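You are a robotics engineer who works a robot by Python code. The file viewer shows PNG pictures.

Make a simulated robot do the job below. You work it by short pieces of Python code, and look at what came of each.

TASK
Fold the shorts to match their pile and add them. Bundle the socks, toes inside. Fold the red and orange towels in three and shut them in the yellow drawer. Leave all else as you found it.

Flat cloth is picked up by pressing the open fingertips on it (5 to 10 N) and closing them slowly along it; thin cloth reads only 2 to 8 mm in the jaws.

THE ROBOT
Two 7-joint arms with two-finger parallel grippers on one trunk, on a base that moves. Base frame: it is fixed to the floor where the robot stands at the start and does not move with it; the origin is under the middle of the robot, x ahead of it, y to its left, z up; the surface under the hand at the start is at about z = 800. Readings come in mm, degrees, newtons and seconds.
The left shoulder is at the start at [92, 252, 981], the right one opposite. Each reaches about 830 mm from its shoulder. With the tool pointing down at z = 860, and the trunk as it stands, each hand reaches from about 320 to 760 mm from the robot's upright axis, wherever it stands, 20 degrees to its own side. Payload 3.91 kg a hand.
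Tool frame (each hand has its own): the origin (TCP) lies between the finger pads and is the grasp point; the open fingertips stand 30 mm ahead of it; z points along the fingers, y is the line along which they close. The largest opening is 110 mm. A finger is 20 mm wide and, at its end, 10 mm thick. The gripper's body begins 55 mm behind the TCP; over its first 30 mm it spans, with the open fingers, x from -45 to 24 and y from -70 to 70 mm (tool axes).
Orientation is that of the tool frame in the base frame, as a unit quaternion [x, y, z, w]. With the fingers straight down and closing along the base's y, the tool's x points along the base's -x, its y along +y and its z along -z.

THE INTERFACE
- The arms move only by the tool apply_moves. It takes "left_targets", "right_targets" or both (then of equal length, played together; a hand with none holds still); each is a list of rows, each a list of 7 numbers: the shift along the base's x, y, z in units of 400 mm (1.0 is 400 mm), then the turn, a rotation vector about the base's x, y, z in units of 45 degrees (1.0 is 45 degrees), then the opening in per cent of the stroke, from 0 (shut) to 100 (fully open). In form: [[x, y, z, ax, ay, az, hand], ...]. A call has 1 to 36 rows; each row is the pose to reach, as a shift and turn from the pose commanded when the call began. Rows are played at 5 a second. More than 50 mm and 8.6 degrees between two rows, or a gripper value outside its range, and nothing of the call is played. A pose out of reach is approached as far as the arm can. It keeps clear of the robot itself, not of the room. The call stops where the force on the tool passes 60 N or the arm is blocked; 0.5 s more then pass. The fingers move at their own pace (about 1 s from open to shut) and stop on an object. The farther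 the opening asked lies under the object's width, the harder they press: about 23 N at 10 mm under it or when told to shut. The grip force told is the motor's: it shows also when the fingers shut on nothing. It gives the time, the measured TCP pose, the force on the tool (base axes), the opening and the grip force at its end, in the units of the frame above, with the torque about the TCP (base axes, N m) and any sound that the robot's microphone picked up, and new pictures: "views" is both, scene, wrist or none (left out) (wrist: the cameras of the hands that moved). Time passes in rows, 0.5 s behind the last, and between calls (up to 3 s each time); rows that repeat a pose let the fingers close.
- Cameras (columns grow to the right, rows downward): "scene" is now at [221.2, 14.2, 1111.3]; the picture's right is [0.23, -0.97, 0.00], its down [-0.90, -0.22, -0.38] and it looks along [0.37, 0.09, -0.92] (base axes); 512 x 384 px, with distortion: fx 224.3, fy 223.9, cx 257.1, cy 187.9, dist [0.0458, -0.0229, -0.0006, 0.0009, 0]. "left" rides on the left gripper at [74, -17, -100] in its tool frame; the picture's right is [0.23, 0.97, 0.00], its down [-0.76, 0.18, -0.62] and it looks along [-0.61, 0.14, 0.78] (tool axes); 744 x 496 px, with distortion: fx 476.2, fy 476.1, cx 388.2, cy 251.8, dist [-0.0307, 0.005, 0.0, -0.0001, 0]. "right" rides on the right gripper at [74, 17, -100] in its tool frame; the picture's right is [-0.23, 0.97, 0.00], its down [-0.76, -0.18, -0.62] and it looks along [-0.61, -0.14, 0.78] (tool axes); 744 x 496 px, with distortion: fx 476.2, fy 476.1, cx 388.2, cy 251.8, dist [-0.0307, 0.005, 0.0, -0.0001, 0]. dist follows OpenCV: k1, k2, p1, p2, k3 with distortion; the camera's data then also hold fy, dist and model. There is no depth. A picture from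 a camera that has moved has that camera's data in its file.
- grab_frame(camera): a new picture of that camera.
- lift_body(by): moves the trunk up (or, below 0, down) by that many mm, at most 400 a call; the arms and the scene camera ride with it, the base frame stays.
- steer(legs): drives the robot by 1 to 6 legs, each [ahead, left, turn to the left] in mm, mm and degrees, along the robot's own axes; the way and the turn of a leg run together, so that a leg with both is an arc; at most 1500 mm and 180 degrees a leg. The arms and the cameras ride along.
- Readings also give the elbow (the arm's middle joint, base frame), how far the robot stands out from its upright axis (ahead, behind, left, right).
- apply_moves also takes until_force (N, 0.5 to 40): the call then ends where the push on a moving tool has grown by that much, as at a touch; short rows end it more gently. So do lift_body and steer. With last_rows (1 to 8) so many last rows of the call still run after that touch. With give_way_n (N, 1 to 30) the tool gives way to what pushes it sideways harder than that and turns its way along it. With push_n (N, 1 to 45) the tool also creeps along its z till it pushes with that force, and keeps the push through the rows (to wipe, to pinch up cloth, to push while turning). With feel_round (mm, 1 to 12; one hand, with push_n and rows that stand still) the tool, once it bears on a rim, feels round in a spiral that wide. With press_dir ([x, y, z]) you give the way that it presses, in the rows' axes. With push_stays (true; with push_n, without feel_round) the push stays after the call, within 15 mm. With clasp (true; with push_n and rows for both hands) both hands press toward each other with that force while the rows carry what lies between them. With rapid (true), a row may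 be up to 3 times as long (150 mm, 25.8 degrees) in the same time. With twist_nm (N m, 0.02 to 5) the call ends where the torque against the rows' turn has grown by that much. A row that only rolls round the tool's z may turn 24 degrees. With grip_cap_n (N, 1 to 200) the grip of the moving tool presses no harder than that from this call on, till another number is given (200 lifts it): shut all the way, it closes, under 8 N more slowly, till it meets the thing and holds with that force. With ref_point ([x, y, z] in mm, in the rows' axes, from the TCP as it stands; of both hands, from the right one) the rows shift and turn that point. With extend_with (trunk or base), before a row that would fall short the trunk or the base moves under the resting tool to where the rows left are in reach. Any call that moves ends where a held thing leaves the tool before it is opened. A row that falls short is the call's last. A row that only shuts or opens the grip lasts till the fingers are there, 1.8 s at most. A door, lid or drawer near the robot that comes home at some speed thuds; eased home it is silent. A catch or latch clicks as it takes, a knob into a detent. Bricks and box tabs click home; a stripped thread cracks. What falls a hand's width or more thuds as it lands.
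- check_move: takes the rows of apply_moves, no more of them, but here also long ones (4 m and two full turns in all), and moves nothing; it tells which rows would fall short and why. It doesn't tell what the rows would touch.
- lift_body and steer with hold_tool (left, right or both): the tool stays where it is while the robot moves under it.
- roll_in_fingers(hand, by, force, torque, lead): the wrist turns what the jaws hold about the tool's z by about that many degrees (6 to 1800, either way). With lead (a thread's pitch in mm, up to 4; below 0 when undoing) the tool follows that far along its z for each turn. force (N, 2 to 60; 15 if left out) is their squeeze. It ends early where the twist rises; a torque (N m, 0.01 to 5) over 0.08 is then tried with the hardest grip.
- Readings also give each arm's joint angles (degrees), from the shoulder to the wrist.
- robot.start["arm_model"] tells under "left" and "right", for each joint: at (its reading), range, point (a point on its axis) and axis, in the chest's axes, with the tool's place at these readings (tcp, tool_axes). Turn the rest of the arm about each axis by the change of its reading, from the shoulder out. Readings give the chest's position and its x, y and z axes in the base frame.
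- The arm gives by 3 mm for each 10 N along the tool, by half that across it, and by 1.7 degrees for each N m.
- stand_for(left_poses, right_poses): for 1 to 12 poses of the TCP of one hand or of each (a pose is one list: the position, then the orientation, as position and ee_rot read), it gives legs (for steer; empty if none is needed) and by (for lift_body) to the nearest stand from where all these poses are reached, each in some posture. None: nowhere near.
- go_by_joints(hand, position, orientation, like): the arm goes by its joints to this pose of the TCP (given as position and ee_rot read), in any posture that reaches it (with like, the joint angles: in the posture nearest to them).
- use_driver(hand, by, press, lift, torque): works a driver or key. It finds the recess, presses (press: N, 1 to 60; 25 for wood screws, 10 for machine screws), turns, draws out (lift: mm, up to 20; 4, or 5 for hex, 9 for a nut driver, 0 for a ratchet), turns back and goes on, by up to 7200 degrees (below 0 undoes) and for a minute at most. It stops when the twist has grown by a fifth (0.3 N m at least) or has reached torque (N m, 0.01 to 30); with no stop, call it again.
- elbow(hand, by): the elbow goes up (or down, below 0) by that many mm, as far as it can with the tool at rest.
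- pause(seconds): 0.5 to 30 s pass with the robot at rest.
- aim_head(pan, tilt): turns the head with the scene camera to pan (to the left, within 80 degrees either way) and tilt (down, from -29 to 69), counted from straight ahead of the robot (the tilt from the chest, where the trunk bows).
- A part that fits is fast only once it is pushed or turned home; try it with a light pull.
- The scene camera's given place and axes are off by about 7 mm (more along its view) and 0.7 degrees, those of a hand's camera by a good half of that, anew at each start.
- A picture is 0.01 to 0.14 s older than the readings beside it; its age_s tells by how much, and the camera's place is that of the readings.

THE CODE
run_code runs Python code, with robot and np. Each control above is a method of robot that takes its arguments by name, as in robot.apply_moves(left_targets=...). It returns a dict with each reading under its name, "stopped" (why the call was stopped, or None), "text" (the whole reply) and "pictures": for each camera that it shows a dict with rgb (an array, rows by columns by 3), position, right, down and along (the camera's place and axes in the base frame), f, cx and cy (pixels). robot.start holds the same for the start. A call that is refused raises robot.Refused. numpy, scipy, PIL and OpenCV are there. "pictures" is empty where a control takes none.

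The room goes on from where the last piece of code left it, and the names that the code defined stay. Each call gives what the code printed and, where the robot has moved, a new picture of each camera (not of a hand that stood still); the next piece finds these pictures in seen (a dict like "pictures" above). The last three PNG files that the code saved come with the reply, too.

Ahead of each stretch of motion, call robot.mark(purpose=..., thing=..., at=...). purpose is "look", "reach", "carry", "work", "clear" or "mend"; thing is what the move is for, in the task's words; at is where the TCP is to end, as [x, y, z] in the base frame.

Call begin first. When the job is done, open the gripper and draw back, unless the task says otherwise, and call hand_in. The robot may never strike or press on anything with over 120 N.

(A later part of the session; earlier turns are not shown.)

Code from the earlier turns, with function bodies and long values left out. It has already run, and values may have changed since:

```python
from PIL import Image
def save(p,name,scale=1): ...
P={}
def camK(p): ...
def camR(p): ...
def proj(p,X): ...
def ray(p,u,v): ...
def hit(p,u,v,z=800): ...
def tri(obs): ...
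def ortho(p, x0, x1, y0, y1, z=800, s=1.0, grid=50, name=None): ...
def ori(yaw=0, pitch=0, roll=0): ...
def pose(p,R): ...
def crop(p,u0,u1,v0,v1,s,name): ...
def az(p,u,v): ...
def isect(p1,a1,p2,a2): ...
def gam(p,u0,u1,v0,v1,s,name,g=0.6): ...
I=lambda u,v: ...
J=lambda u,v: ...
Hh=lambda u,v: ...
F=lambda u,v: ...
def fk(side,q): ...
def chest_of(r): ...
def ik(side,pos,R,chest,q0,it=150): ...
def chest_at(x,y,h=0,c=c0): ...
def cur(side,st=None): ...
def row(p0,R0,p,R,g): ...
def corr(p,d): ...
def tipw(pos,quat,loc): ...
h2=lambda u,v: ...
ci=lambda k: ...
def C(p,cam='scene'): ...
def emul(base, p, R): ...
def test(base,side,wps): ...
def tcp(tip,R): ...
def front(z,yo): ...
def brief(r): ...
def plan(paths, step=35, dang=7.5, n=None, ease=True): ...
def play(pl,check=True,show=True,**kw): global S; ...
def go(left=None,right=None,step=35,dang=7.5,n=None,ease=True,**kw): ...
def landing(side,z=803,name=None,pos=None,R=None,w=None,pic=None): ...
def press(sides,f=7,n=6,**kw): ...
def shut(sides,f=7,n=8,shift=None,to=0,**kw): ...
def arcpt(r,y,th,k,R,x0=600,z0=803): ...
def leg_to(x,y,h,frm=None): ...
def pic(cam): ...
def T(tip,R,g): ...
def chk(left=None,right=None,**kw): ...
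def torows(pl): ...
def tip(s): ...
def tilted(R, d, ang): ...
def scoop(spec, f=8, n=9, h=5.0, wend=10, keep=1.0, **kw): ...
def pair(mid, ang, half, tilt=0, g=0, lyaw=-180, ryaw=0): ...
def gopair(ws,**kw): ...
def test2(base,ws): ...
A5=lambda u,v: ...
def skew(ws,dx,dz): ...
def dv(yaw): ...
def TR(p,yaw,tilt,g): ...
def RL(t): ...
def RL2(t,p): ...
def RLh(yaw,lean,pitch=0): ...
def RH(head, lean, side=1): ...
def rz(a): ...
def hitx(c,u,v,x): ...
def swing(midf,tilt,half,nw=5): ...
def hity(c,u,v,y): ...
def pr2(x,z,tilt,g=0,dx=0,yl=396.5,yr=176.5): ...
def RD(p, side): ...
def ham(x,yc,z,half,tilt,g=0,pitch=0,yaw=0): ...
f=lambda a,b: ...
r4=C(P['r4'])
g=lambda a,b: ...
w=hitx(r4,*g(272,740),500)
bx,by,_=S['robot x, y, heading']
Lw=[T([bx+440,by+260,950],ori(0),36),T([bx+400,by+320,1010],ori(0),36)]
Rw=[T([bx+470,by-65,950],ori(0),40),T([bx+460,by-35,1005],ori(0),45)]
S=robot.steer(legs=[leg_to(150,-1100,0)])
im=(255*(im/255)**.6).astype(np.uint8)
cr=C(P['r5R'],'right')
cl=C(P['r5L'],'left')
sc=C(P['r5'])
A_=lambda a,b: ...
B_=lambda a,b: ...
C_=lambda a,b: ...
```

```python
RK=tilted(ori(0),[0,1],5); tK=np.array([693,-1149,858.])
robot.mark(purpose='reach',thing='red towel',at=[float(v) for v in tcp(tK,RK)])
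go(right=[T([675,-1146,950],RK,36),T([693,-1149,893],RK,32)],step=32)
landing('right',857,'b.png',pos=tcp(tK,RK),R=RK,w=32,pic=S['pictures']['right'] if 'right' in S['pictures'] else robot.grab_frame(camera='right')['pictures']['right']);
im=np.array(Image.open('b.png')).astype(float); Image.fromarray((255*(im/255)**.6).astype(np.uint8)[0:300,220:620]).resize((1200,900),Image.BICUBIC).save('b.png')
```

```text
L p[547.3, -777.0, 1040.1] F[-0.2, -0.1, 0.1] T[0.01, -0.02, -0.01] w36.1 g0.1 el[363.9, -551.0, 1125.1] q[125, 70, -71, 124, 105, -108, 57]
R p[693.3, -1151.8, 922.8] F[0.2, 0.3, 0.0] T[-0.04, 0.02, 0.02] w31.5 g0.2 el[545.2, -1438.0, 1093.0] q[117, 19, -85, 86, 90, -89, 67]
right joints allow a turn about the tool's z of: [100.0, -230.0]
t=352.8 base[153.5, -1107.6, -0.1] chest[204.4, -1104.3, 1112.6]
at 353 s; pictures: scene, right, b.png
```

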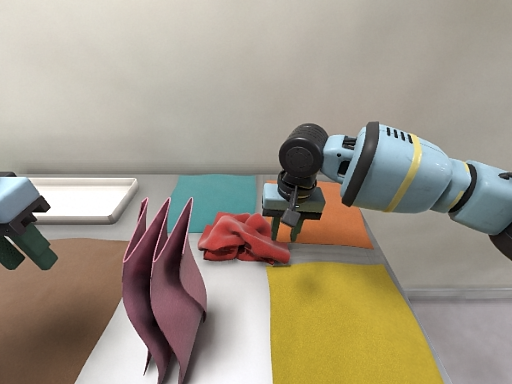

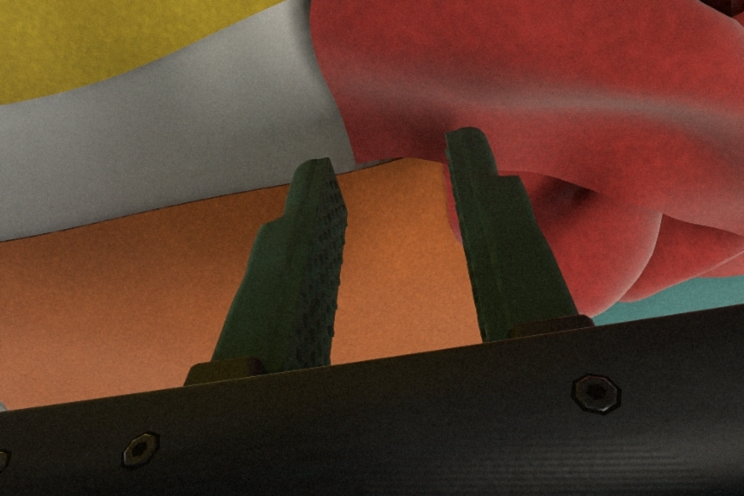

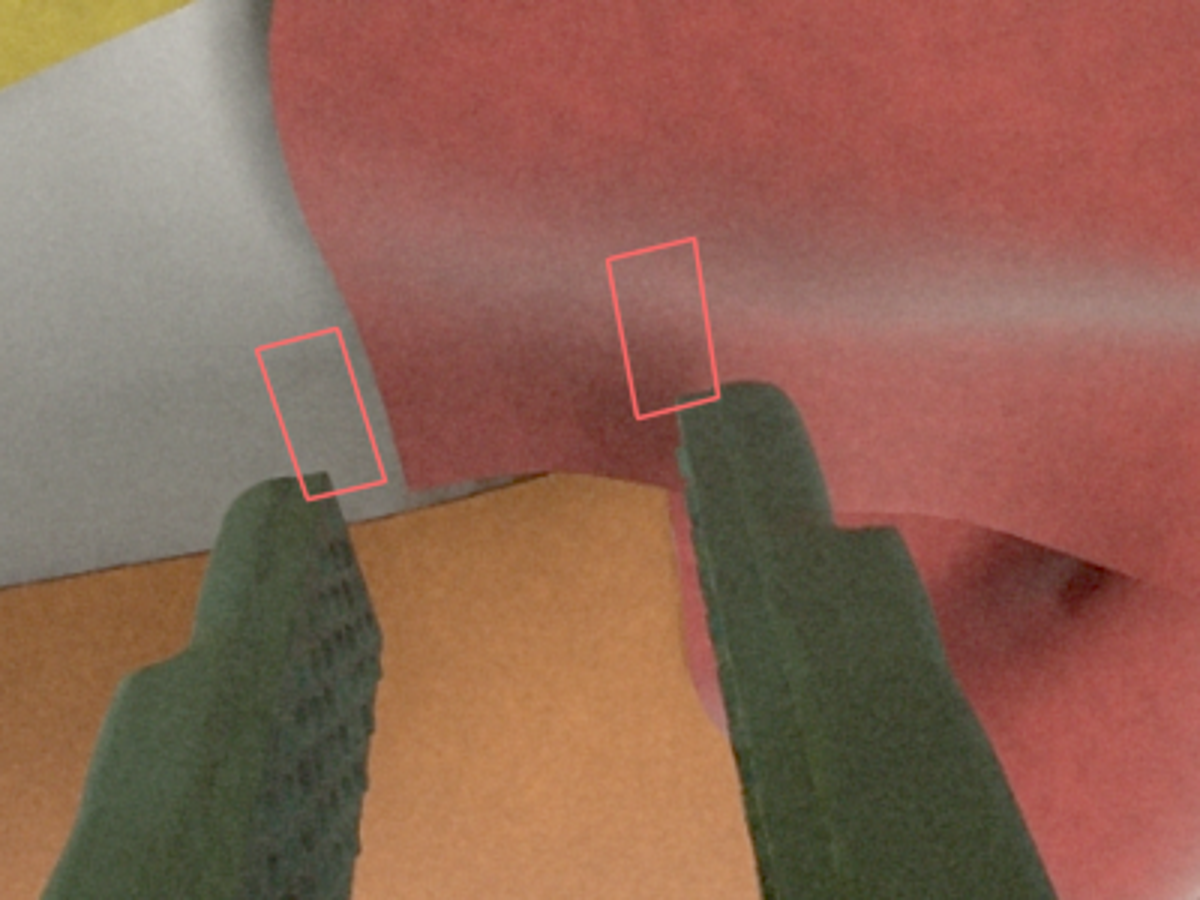

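```python
robot.mark(purpose='reach',thing='red towel',at=[690,-1153,888])
go(right=[T([690,-1150.5,866],RK,33)],step=20,show=False)
press(['right'],f=7,n=5); print(tip('right'))
scoop({'right':[0,1]},f=7,h=3,wend=7)
print(tip('right'))
```

```text
L p[547.0, -777.3, 1040.2] F[0.0, 0.0, -0.2] T[0.0, -0.01, 0.0] w36.1 g0.0 el[364.0, -550.9, 1124.8] q[125, 70, -71, 124, 105, -108, 57]
R p[689.7, -1152.3, 896.3] F[-0.3, -1.0, 6.2] T[0.12, 0.03, 0.02] w31.5 g0.1 el[542.9, -1439.8, 1076.9] q[115, 19, -86, 87, 88, -87, 67]
right joints allow a turn about the tool's z of: [100.0, -230.0]
t=355.0 base[153.5, -1107.6, -0.1] chest[204.0, -1104.4, 1112.6]
[  689.5 -1149.6   866.4]
L p[546.9, -777.2, 1040.3] F[0.0, 0.0, 0.2] T[0.0, 0.01, -0.01] w36.1 g0.1 el[364.9, -551.0, 1125.1] q[125, 70, -71, 124, 105, -108, 57]
R p[689.5, -1142.5, 896.2] F[0.1, -0.2, 7.5] T[0.07, 0.09, 0.03] w1.9 g1.8 el[539.9, -1449.0, 1066.0] q[112, 21, -84, 88, 88, -83, 66]
right joints allow a turn about the tool's z of: [100.0, -230.0]
t=362.0 base[153.5, -1107.6, -0.1] chest[203.9, -1104.3, 1112.6]
[  689.4 -1136.6   866.8]
at 362 s; pictures: scene, right
```

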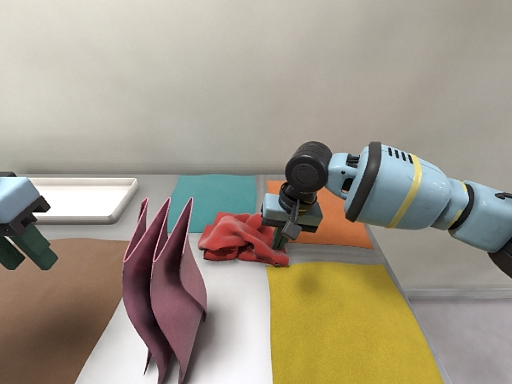

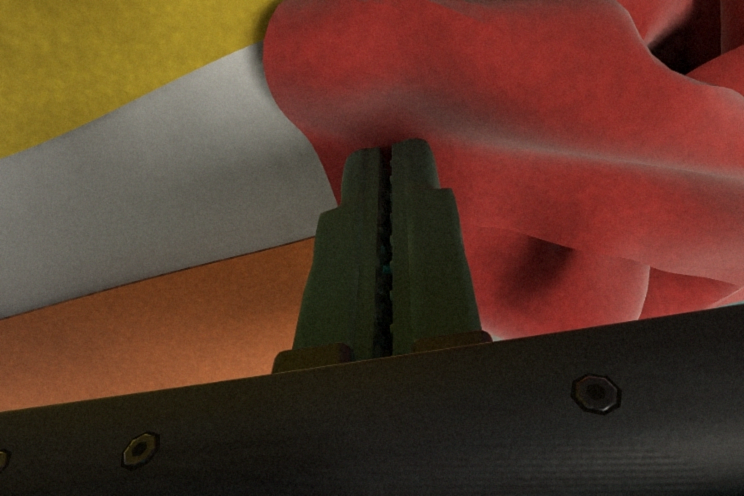

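```python
RK=tilted(ori(0),[0,1],13); tK=np.array([692,-1152.5,860.])
robot.mark(purpose='mend',thing='red towel',at=[float(v) for v in tcp(tK,RK)])
go(right=[T([689.5,-1138,878],RK,6),T([691,-1152,880],RK,27)],step=15)
pc=robot.grab_frame(camera='right')['pictures']['right']
landing('right',857,'b.png',pos=tcp(tK,RK),R=RK,w=27,pic=pc);
im=np.array(Image.open('b.png')).astype(float); Image.fromarray((255*(im/255)**.6).astype(np.uint8)[0:300,220:620]).resize((1200,900),Image.BICUBIC).save('b.png')
```

```text
L p[547.4, -777.4, 1040.3] F[-0.4, -0.1, 0.0] T[0.01, -0.06, -0.01] w36.1 g0.1 el[364.3, -550.9, 1125.1] q[125, 70, -71, 124, 105, -108, 57]
R p[690.9, -1159.3, 905.7] F[0.1, 0.1, -0.1] T[-0.01, 0.02, 0.02] w27.1 g0.0 el[534.1, -1467.2, 1066.8] q[112, 24, -82, 90, 89, -83, 65]
right joints allow a turn about the tool's z of: [100.0, -230.0]
t=363.0 base[153.5, -1107.7, -0.1] chest[204.5, -1104.5, 1112.5]
at 363 s; pictures: scene, right, b.png
```

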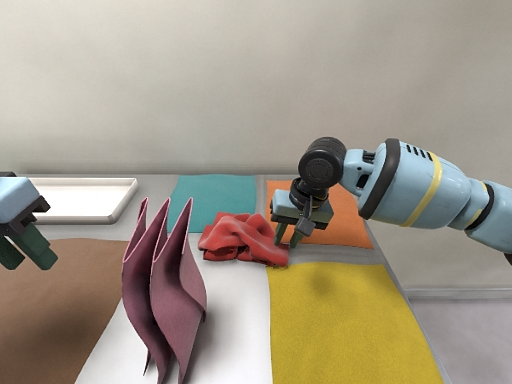

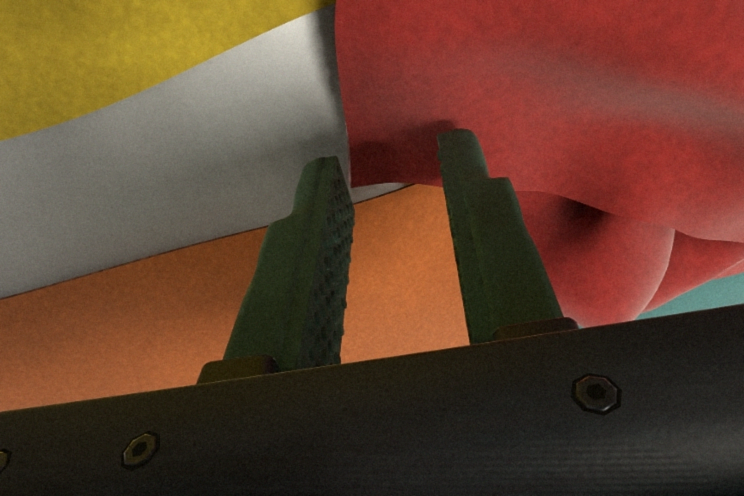

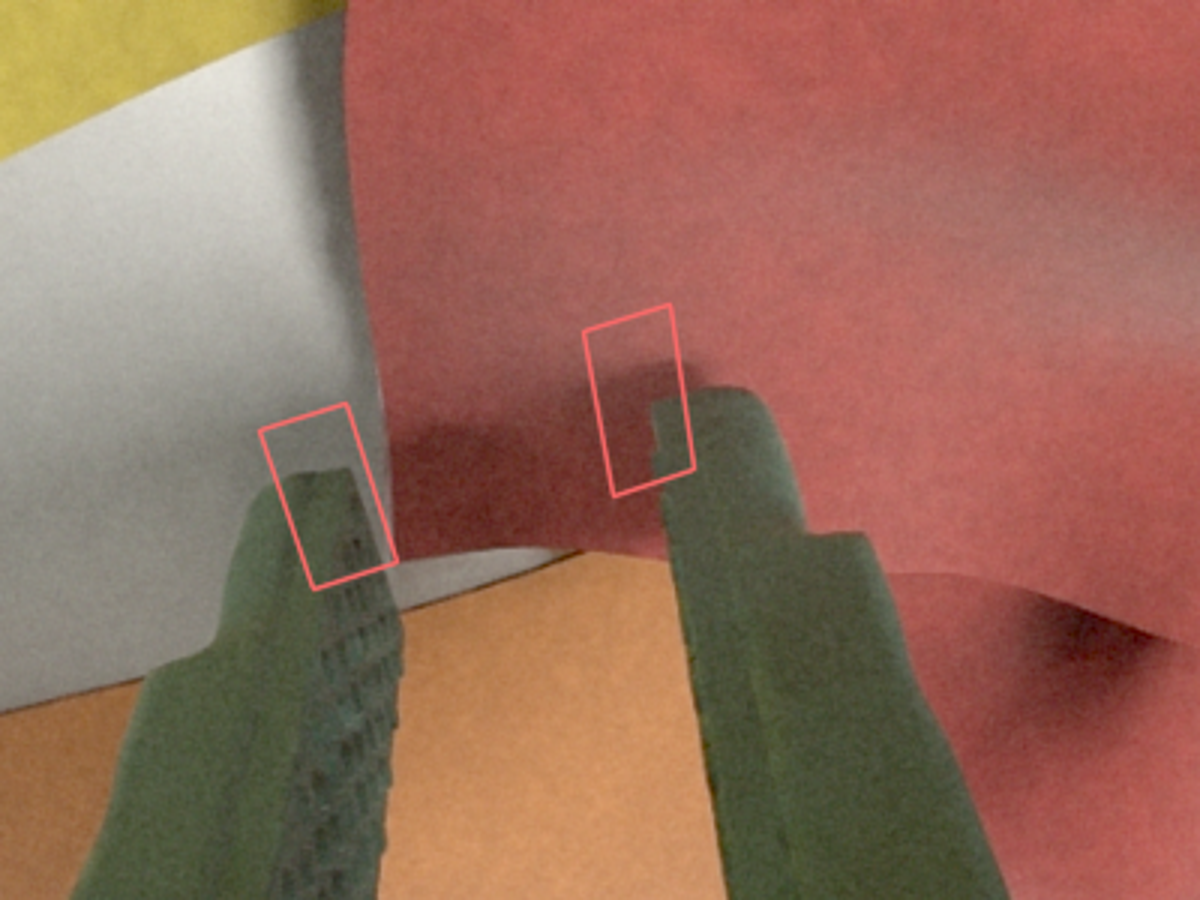

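```python
robot.mark(purpose='mend',thing='red towel',at=[690,-1164,888])
go(right=[T([690,-1157.5,868],RK,27)],step=15,show=False)
press(['right'],f=7,n=7); print(tip('right'))
```

```text
L p[546.9, -777.3, 1040.4] F[-0.6, 0.0, 0.1] T[-0.01, -0.08, -0.01] w36.1 g0.0 el[365.0, -550.9, 1124.9] q[125, 70, -71, 124, 105, -108, 57]
R p[690.0, -1162.7, 894.2] F[-0.8, -2.9, 8.4] T[-0.21, 0.05, 0.07] w27.3 g0.1 el[532.0, -1469.9, 1059.9] q[111, 25, -82, 90, 88, -82, 65]
right joints allow a turn about the tool's z of: [110.0, -230.0]
t=365.5 base[153.5, -1107.6, -0.1] chest[203.8, -1104.4, 1112.4]
[  690.1 -1156.    865. ]
at 366 s; pictures: scene, right
```

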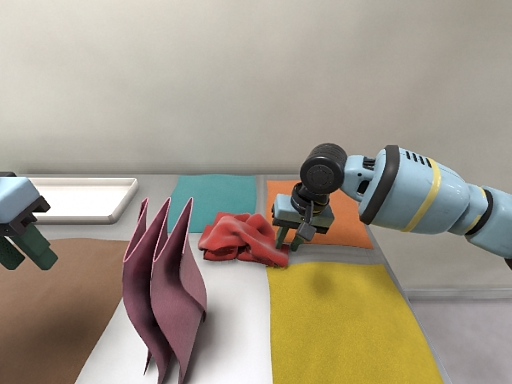

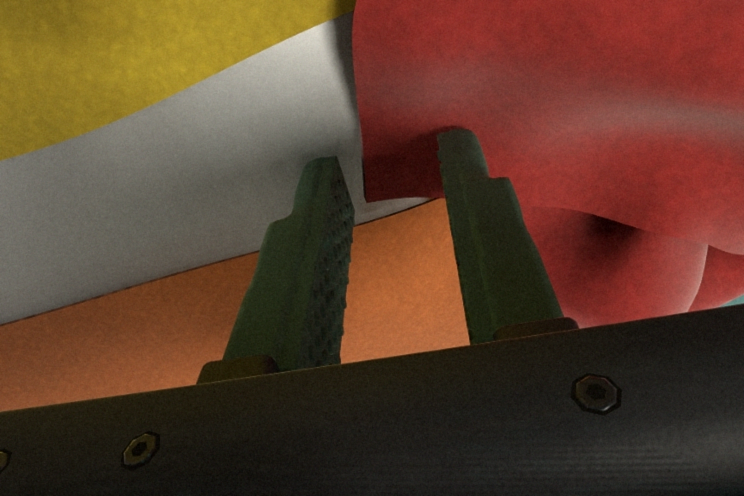

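```python
t0=tip('right'); L=[]
for a in (11,9,7): L.append(T(t0+[0,0,-(13-a)*0.33],tilted(ori(0),[0,1],a),27))
play({'right':L+[L[-1]]*2},check=False,push_n=8); print(tip('right'))
```

```text
L p[546.9, -777.4, 1040.4] F[-0.3, 0.1, 0.3] T[-0.02, -0.04, -0.01] w36.1 g0.0 el[365.0, -550.9, 1124.9] q[125, 70, -71, 124, 105, -108, 57]
R p[689.8, -1159.4, 892.8] F[-0.5, -1.3, 7.7] T[0.12, 0.05, 0.03] w27.1 g0.2 el[538.9, -1453.1, 1068.1] q[113, 22, -84, 88, 87, -86, 66]
right joints allow a turn about the tool's z of: [100.0, -230.0]
t=366.7 base[153.5, -1107.7, -0.1] chest[203.8, -1104.4, 1112.4]
[  689.7 -1155.5   863.1]
at 367 s; pictures: scene, right
```

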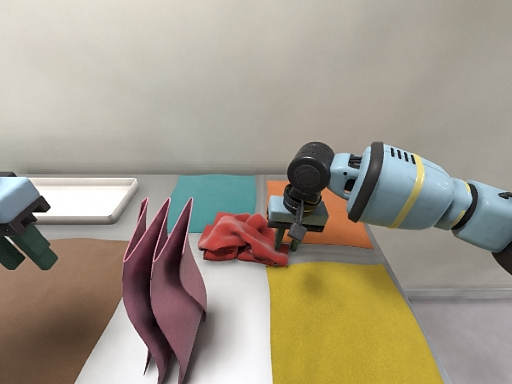

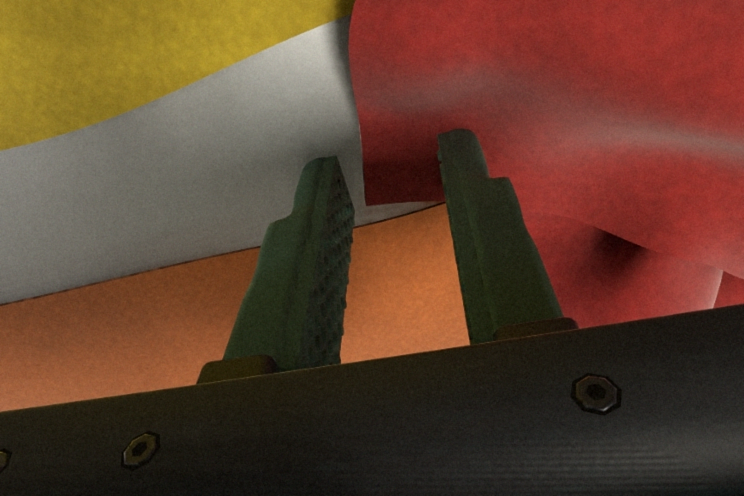

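```python
scoop({'right':[0,1]},f=8,h=4.6,wend=7,n=8)
print(tip('right'))
```

```text
L p[546.8, -777.4, 1040.4] F[0.0, 0.0, 0.1] T[-0.01, 0.0, -0.02] w36.1 g0.1 el[365.0, -550.9, 1124.9] q[125, 70, -71, 124, 105, -108, 57]
R p[690.2, -1154.6, 891.9] F[-1.0, -3.2, 7.7] T[-0.01, 0.02, 0.01] w3.6 g5.5 el[530.9, -1468.9, 1052.1] q[110, 25, -81, 90, 88, -81, 64]
right joints allow a turn about the tool's z of: [110.0, -230.0]
t=373.7 base[153.5, -1107.6, -0.1] chest[203.8, -1104.5, 1112.4]
[  690.2 -1146.5   863. ]
at 374 s; pictures: scene, right
```

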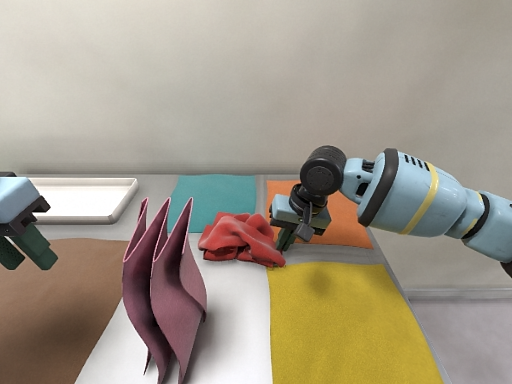

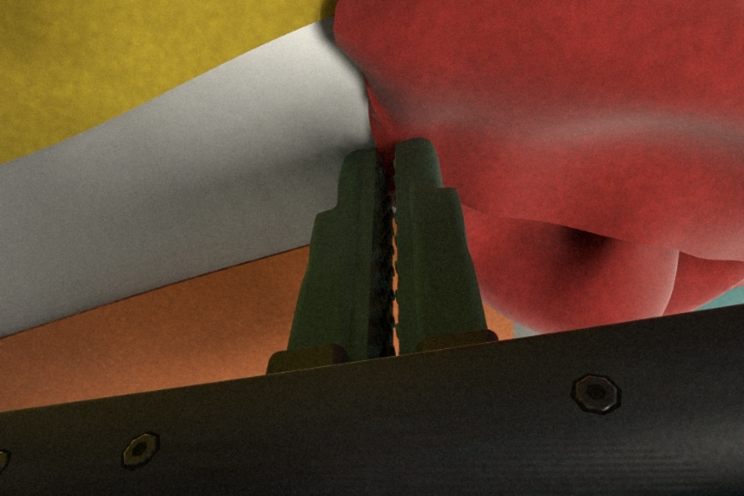

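```python
robot.mark(purpose='carry',thing='red towel',at=[720,-1110,1330])
go(right=[T([690,-1146,880],tilted(ori(0),[0,1],15),0),T([692,-1140,930],tilted(ori(0,4),[0,1],12),0)],step=18)
gam(robot.grab_frame(camera='scene')['pictures']['scene'],170,350,160,290,6,'b.png',0.8)
```

```text
L p[547.4, -777.2, 1040.2] F[-0.3, -0.1, 0.0] T[0.01, -0.05, -0.01] w36.1 g0.2 el[365.0, -550.9, 1124.9] q[125, 70, -71, 124, 105, -108, 57]
R p[689.7, -1145.2, 955.7] F[0.4, -0.2, -0.4] T[0.05, 0.04, 0.03] w3.4 g5.5 el[540.0, -1456.0, 1089.8] q[116, 22, -79, 92, 88, -88, 70]
right joints allow a turn about the tool's z of: [100.0, -240.0]
t=375.2 base[153.5, -1107.6, -0.1] chest[204.4, -1104.1, 1112.7]
at 375 s; pictures: scene, right, b.png
```

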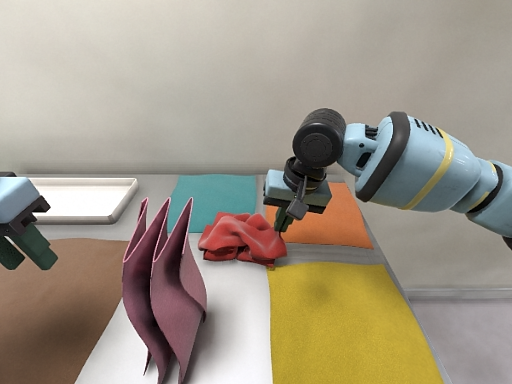

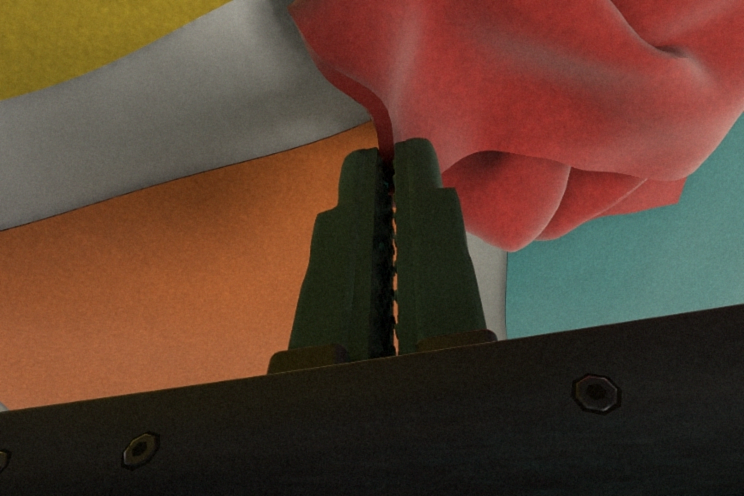

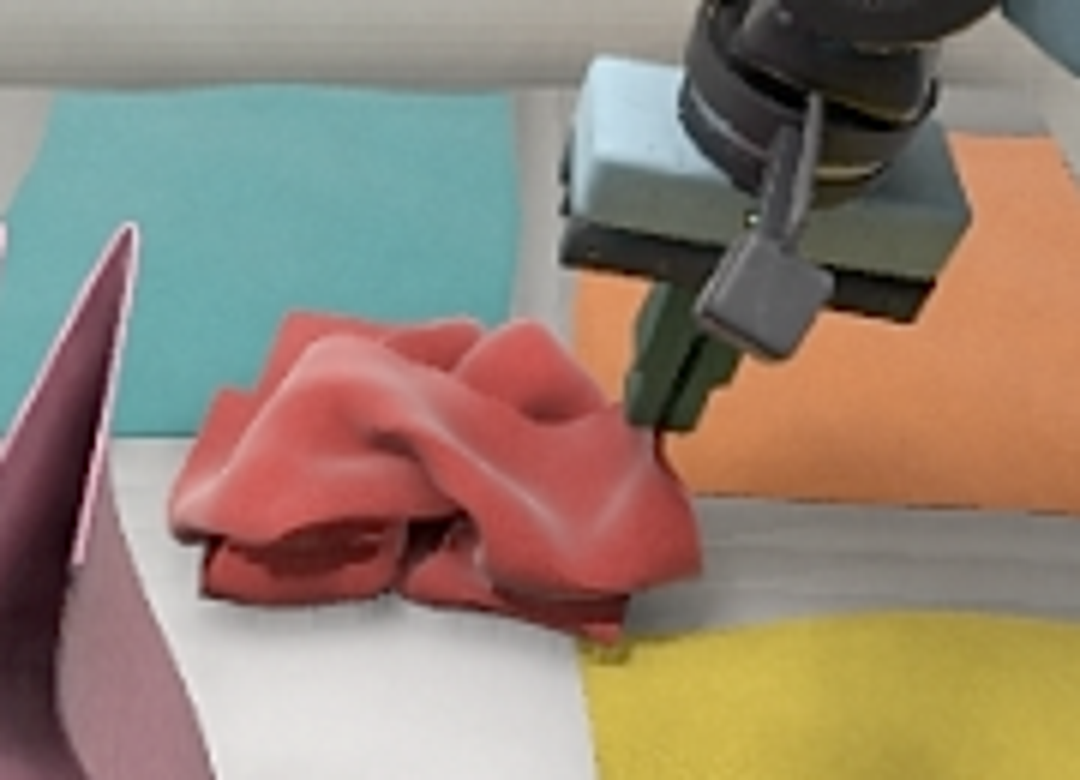

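```python
go(right=[T([700,-1128,985],tilted(ori(0,10),[0,1],10),0)],step=15,grip_cap_n=20)
```

```text
L p[547.4, -777.1, 1040.1] F[-0.3, 0.0, 0.0] T[0.0, -0.03, -0.01] w36.1 g0.1 el[364.0, -550.1, 1126.0] q[125, 70, -71, 124, 105, -108, 57]
R p[695.3, -1133.2, 1014.6] F[-0.1, 0.0, -0.4] T[0.03, -0.01, 0.03] w2.7 g22.6 el[543.0, -1441.8, 1127.8] q[123, 20, -78, 91, 87, -90, 72]
right joints allow a turn about the tool's z of: [100.0, -240.0]
t=376.8 base[153.5, -1107.6, -0.1] chest[204.3, -1104.4, 1113.0]
at 377 s; pictures: scene, right
```

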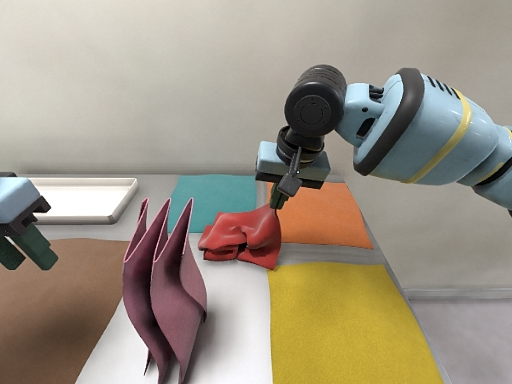

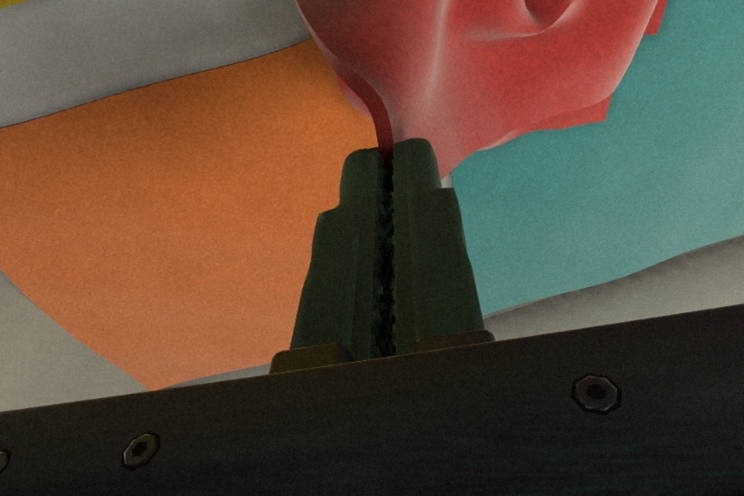

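```python
Rw=[T([722,-1090,1100],tilted(ori(0,28),[0,1],6),0),T([735,-1072,1220],ori(0,45),0),T([740,-1070,1325],ori(0,60),0)]
print(chk(right=Rw,step=30,dang=6))
robot.mark(purpose='carry',thing='red towel',at=[float(v) for v in Rw[-1][0]])
go(right=Rw,step=30,dang=6)
P['r6']=robot.grab_frame(camera='scene')['pictures']['scene']
gam(P['r6'],150,380,0,290,3,'b.png',0.8)
```

```text
every row is in reach
L p[547.4, -777.2, 1040.0] F[-0.1, 0.2, 0.2] T[-0.02, -0.02, 0.0] w36.1 g0.1 el[364.0, -550.1, 1126.0] q[124, 70, -71, 124, 105, -108, 57]
R p[713.5, -1070.1, 1340.1] F[0.2, 0.0, -1.0] T[0.03, -0.03, 0.01] w2.5 g22.7 el[484.0, -1343.9, 1310.0] q[156, 3, -78, 74, 65, -94, 68]
right joints allow a turn about the tool's z of: [120.0, -130.0]
t=380.0 base[153.5, -1107.6, -0.1] chest[204.0, -1104.2, 1113.7]
at 380 s; pictures: scene, right, b.png
```

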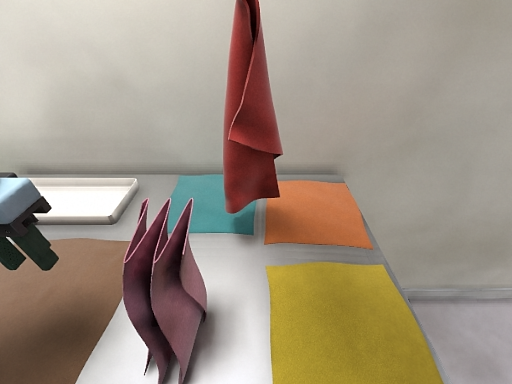

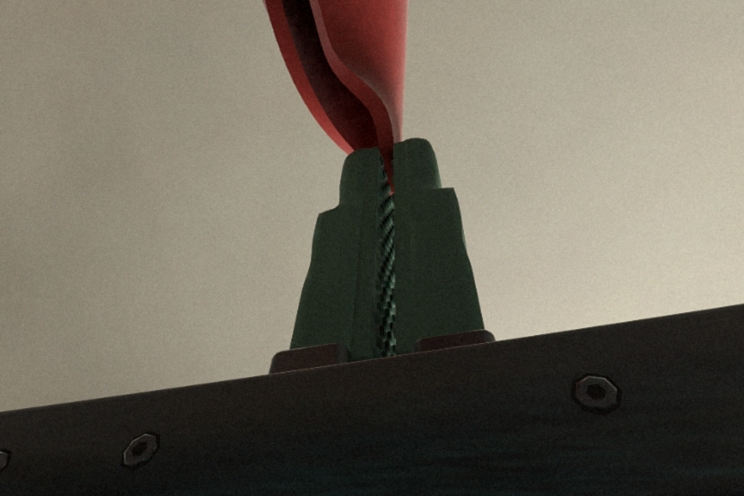

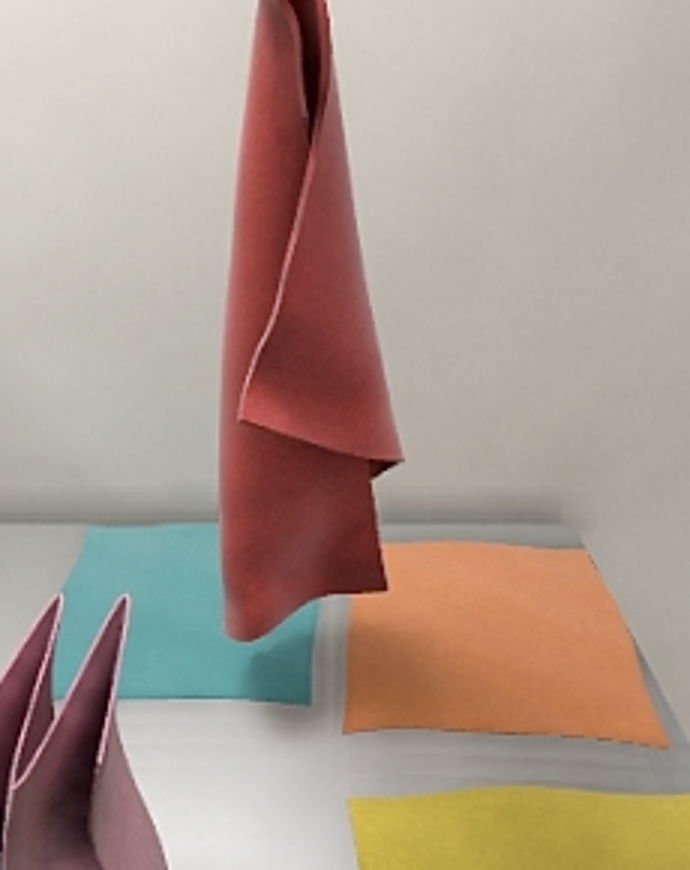

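```python
robot.mark(purpose='carry',thing='red towel',at=[490,10,1340])
a=(-260,-1185,0); b=(-240,-700,0); c=(-80,-40,0)
S=robot.steer(legs=[leg_to(*a),leg_to(*b,frm=a),leg_to(*c,frm=b)]); brief(S)
P['r7']=robot.grab_frame(camera='scene')['pictures']['scene']
gam(P['r7'],150,380,0,290,3,'b.png',0.8)
```

```text
L p[310.4, 292.7, 1040.0] F[0.3, 0.0, 0.4] T[0.0, 0.05, 0.0] w36.1 g0.2 el[125.0, 517.0, 1126.1] q[124, 70, -71, 124, 105, -108, 57]
R p[479.6, 1.3, 1339.3] F[-0.1, -0.2, -1.1] T[0.05, -0.07, 0.05] w2.5 g23.1 el[252.0, -275.0, 1308.9] q[156, 3, -78, 74, 65, -94, 68]
t=393.2 base[-81.7, -39.7, 0.5] chest[-29.3, -37.8, 1113.8]
at 393 s; pictures: scene, right, left, b.png
```

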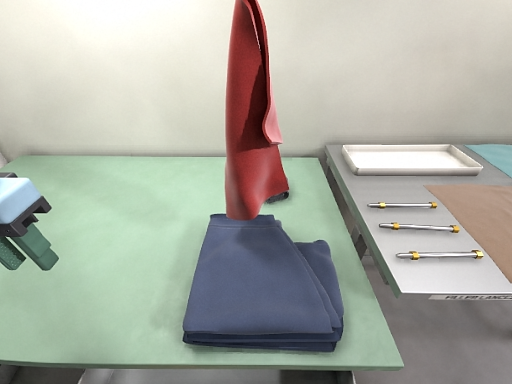

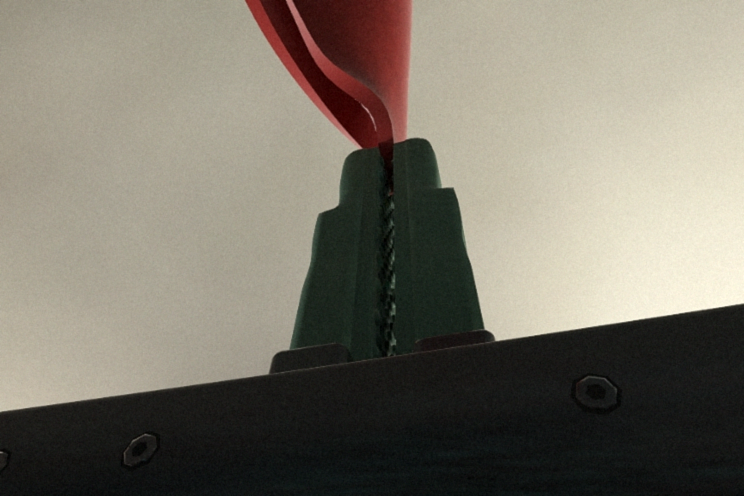

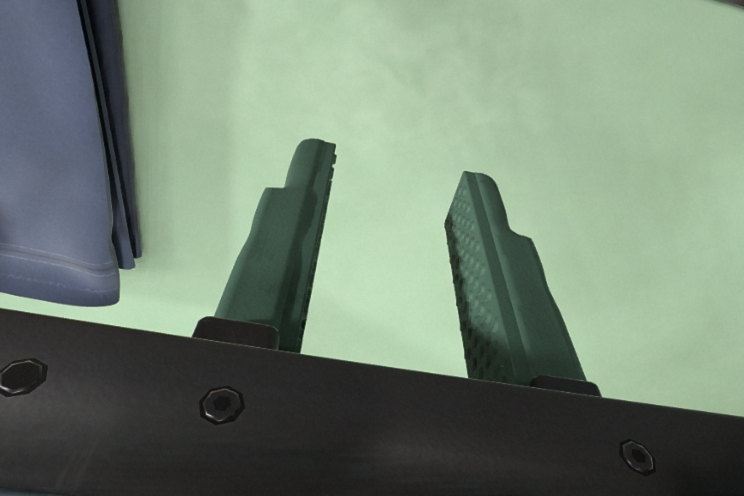

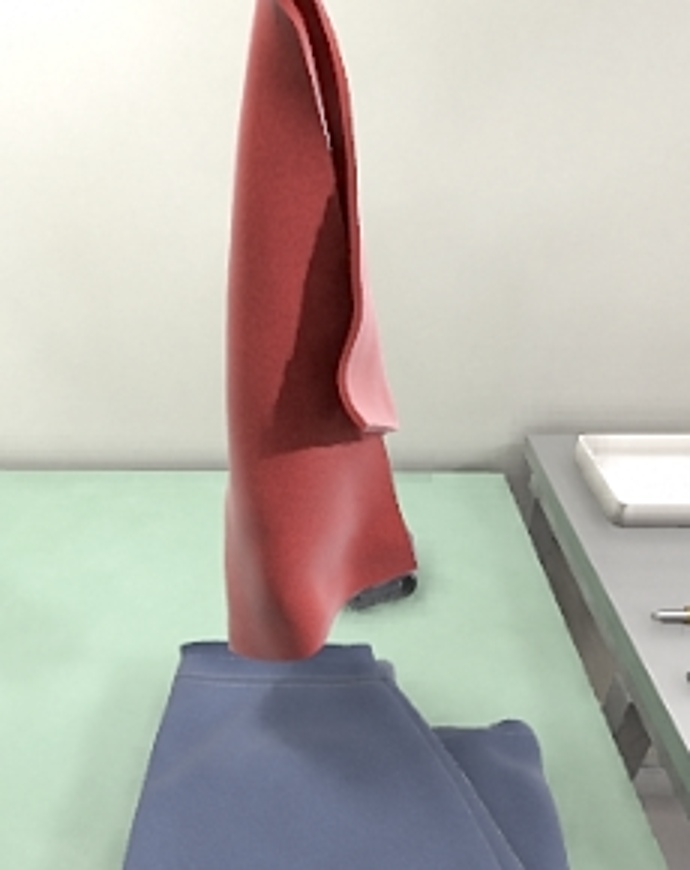

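```python
b=(-62,155,0)
def wp(p,R): return (tcp(p,R),R)
for zt,pit,x in [(1255,30,500),(1255,35,520),(1245,25,500),(1270,40,530)]:
    w=[wp([x,215,1300],ori(0,55)),wp([x,215,zt],ori(60,pit+8)),wp([x,215,zt],ori(140,pit)),wp([x,215,zt],ori(200,pit)),wp([x,215,zt],ori(225,pit))]
    print(zt,pit,x,test(b,'right',w))
for h in (-70,-90,-105,-120):
    print(h,test(b,'left',[wp([480,430,1030],RH(-70,50)),wp([510,360,1030],RH(h,78)),wp([510,250,1030],RH(h,80))]))
```

```text
1255 30 500 right hand would fall short: row 4, 5 (row 4: the arm would meet the robot's body; short by 0.0 mm and 49.0 degrees; another posture of the arm reaches the last pose; with extend_with the robot looks 
1255 35 520 right hand would fall short: row 4, 5 (row 4: the arm would meet the robot's body; short by 0.0 mm and 47.0 degrees; another posture of the arm reaches the last pose; with extend_with the robot looks 
1245 25 500 right hand would fall short: row 4, 5 (row 4: the arm would meet the robot's body; short by 0.0 mm and 52.0 degrees; another posture of the arm reaches the last pose; with extend_with the robot looks 
1270 40 530 right hand would fall short: row 4, 5 (row 4: the arm would meet the robot's body; short by 0.0 mm and 45.0 degrees; another posture of the arm reaches the last pose; with extend_with the robot looks 
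-70 every row is in reach
-90 every row is in reach
-105 every row is in reach
-120 every row is in reach
at 396 s; pictures: scene
```

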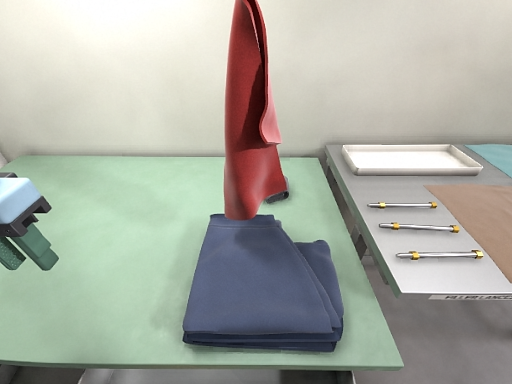

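```python
import re
for zt,ln,hd,x,y in [(1255,30,40,500,215),(1255,40,40,530,215),(1255,30,60,500,215),(1255,45,45,560,215),(1255,55,45,600,215),(1230,30,45,540,215),(1255,40,70,500,240),(1255,60,50,600,240)]:
    d=[np.cos(np.radians(hd)),np.sin(np.radians(hd))]
    w=[wp([x,y,1300],ori(0,55))]+[wp([x,y,zt],tilted(ori(a),d,ln)) for a in (60,120,150,170,190,210,230)]
    print(zt,ln,hd,x,y,test(b,'right',w)[:150])
```

```text
1255 30 40 500 215 right hand would fall short: row 7, 8 (row 7: the arm would meet the robot's body; short by 0.0 mm and 39.0 degrees; another posture of the arm reache
1255 40 40 530 215 right hand would fall short: row 7, 8 (row 7: the arm would meet the robot's body; short by 0.0 mm and 33.0 degrees; another posture of the arm reache
1255 30 60 500 215 right hand would fall short: row 7, 8 (row 7: joint 7 at its end (1 is at the shoulder); short by 0.0 mm and 37.0 degrees; another posture of the arm 
1255 45 45 560 215 right hand would fall short: row 7, 8 (row 7: the arm would meet the robot's body; short by 0.0 mm and 27.0 degrees; another posture of the arm reache
1255 55 45 600 215 right hand would fall short: row 7, 8 (row 7: the arm would meet the robot's body; short by 0.0 mm and 20.0 degrees; another posture of the arm reache
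1230 30 45 540 215 right hand would fall short: row 7, 8 (row 7: the arm would meet the robot's body; short by 0.0 mm and 33.0 degrees; another posture of the arm reache
1255 40 70 500 240 right hand would fall short: row 7, 8 (row 7: joint 1, 7 at its end (1 is at the shoulder); short by 1.0 mm and 22.0 degrees; another posture of the a
1255 60 50 600 240 right hand would fall short: row 1, 7, 8 (row 1: the arm would meet the robot's body; short by 15.0 mm and 1.0 degrees; another posture of the arm rea
at 396 s; pictures: scene
```

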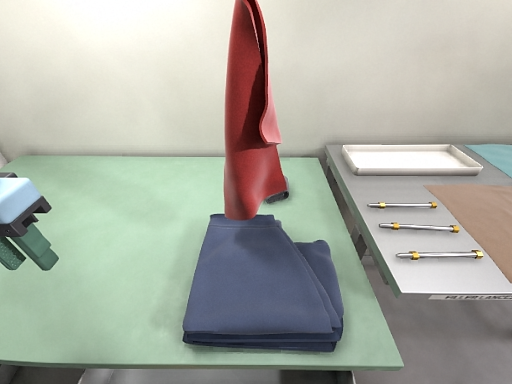

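```python
Rw=[T([525,15,1322],tilted(ori(45),[1,0],72),0),T([545,30,1315],tilted(ori(92),[1,0],85),0)]
Lw=[T([400,270,1050],tilted(ori(-35),dv(-35-90)*0+np.array([.7,-.7,0]),35),34),T([470,215,1075],RH(-62,72),34)]
print(chk(left=Lw,right=Rw,step=40,dang=8))
robot.mark(purpose='work',thing='red towel',at=[float(v) for v in Rw[-1][0]])
go(left=Lw,right=Rw,step=40,dang=8)
P['r8']=robot.grab_frame(camera='scene')['pictures']['scene']
gam(P['r8'],150,380,0,290,3,'b.png',0.8)
```

```text
every row is in reach
L p[457.1, 240.8, 1084.5] F[-1.4, -0.9, 0.8] T[0.12, -0.01, 0.21] w33.2 g0.0 el[98.1, 527.9, 1078.9] q[100, 74, -60, 107, 134, -42, -48]
R p[515.0, 30.2, 1317.6] F[0.0, 0.4, -1.2] T[0.05, -0.08, -0.02] w2.5 g22.9 el[263.0, -270.0, 1294.0] q[154, 2, -91, 83, 40, -83, -7]
left joints allow a turn about the tool's z of: [130.0, -230.0]
right joints allow a turn about the tool's z of: [210.0, -170.0]
t=399.6 base[-81.7, -39.6, 0.5] chest[-29.4, -37.8, 1113.4]
at 400 s; pictures: scene, right, left, b.png
```

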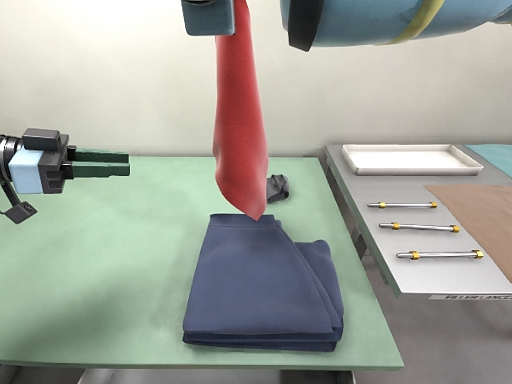

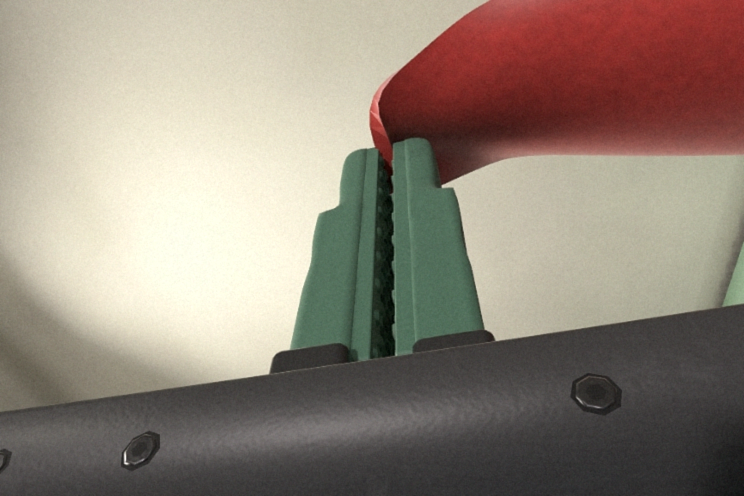

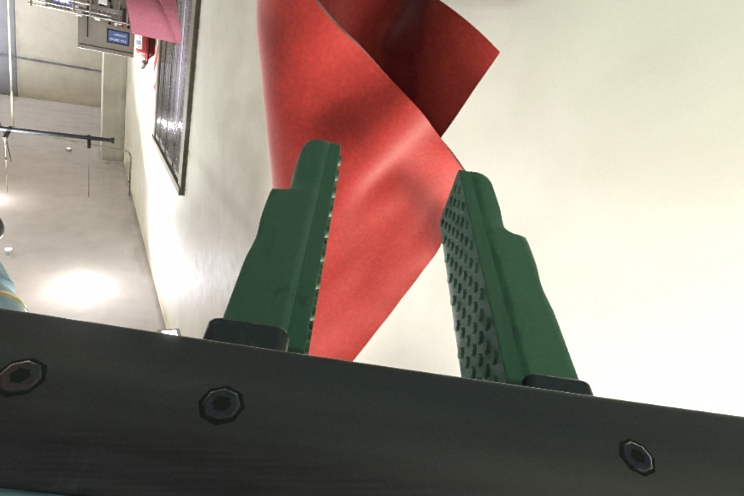

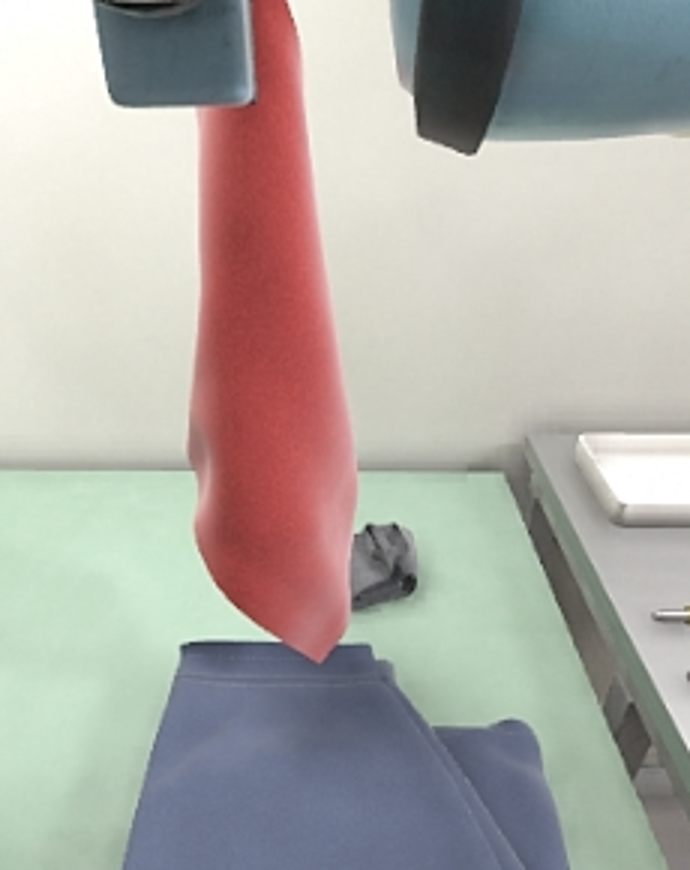

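```python
R0=cur('right')[1]; t0=tip('right')
Rw=[T(t0+np.array([-25,-10,0])*k,rz(78*k)*R0,0) for k in (.5,1)]
Lw=[T([485,215,1085],RH(-76,74),34),T([500,205,1090],RH(-88,76),36)]
print(chk(left=Lw,right=Rw,step=40,dang=6))
robot.mark(purpose='work',thing='red towel',at=[float(v) for v in Rw[-1][0]])
go(left=Lw,right=Rw,step=40,dang=6)
robot.grab_frame(camera='scene')
P['r9']=robot.grab_frame(camera='scene')['pictures']['scene'];P['r9L']=robot.grab_frame(camera='left')['pictures']['left']
gam(P['r9'],150,380,0,290,3,'b.png',0.8); gam(P['r9L'],0,744,0,496,1,'c.png',0.8)
```

```text
every row is in reach
L p[498.2, 233.7, 1097.2] F[-0.8, -1.1, 0.8] T[0.12, -0.01, 0.11] w36.1 g0.1 el[200.1, 467.2, 1059.1] q[103, 53, -55, 74, 145, -79, -68]
R p[513.3, -9.1, 1318.3] F[0.2, 0.2, -0.7] T[0.02, 0.05, 0.06] w2.5 g23.4 el[302.1, -388.0, 1167.0] q[128, 22, -61, 75, 124, -44, -120]
left joints allow a turn about the tool's z of: [110.0, -250.0]
right joints allow a turn about the tool's z of: [310.0, -60.0]
t=406.4 base[-81.7, -39.6, 0.5] chest[-29.5, -37.8, 1113.6]
at 406 s; pictures: scene, right, left, b.png, c.png
```

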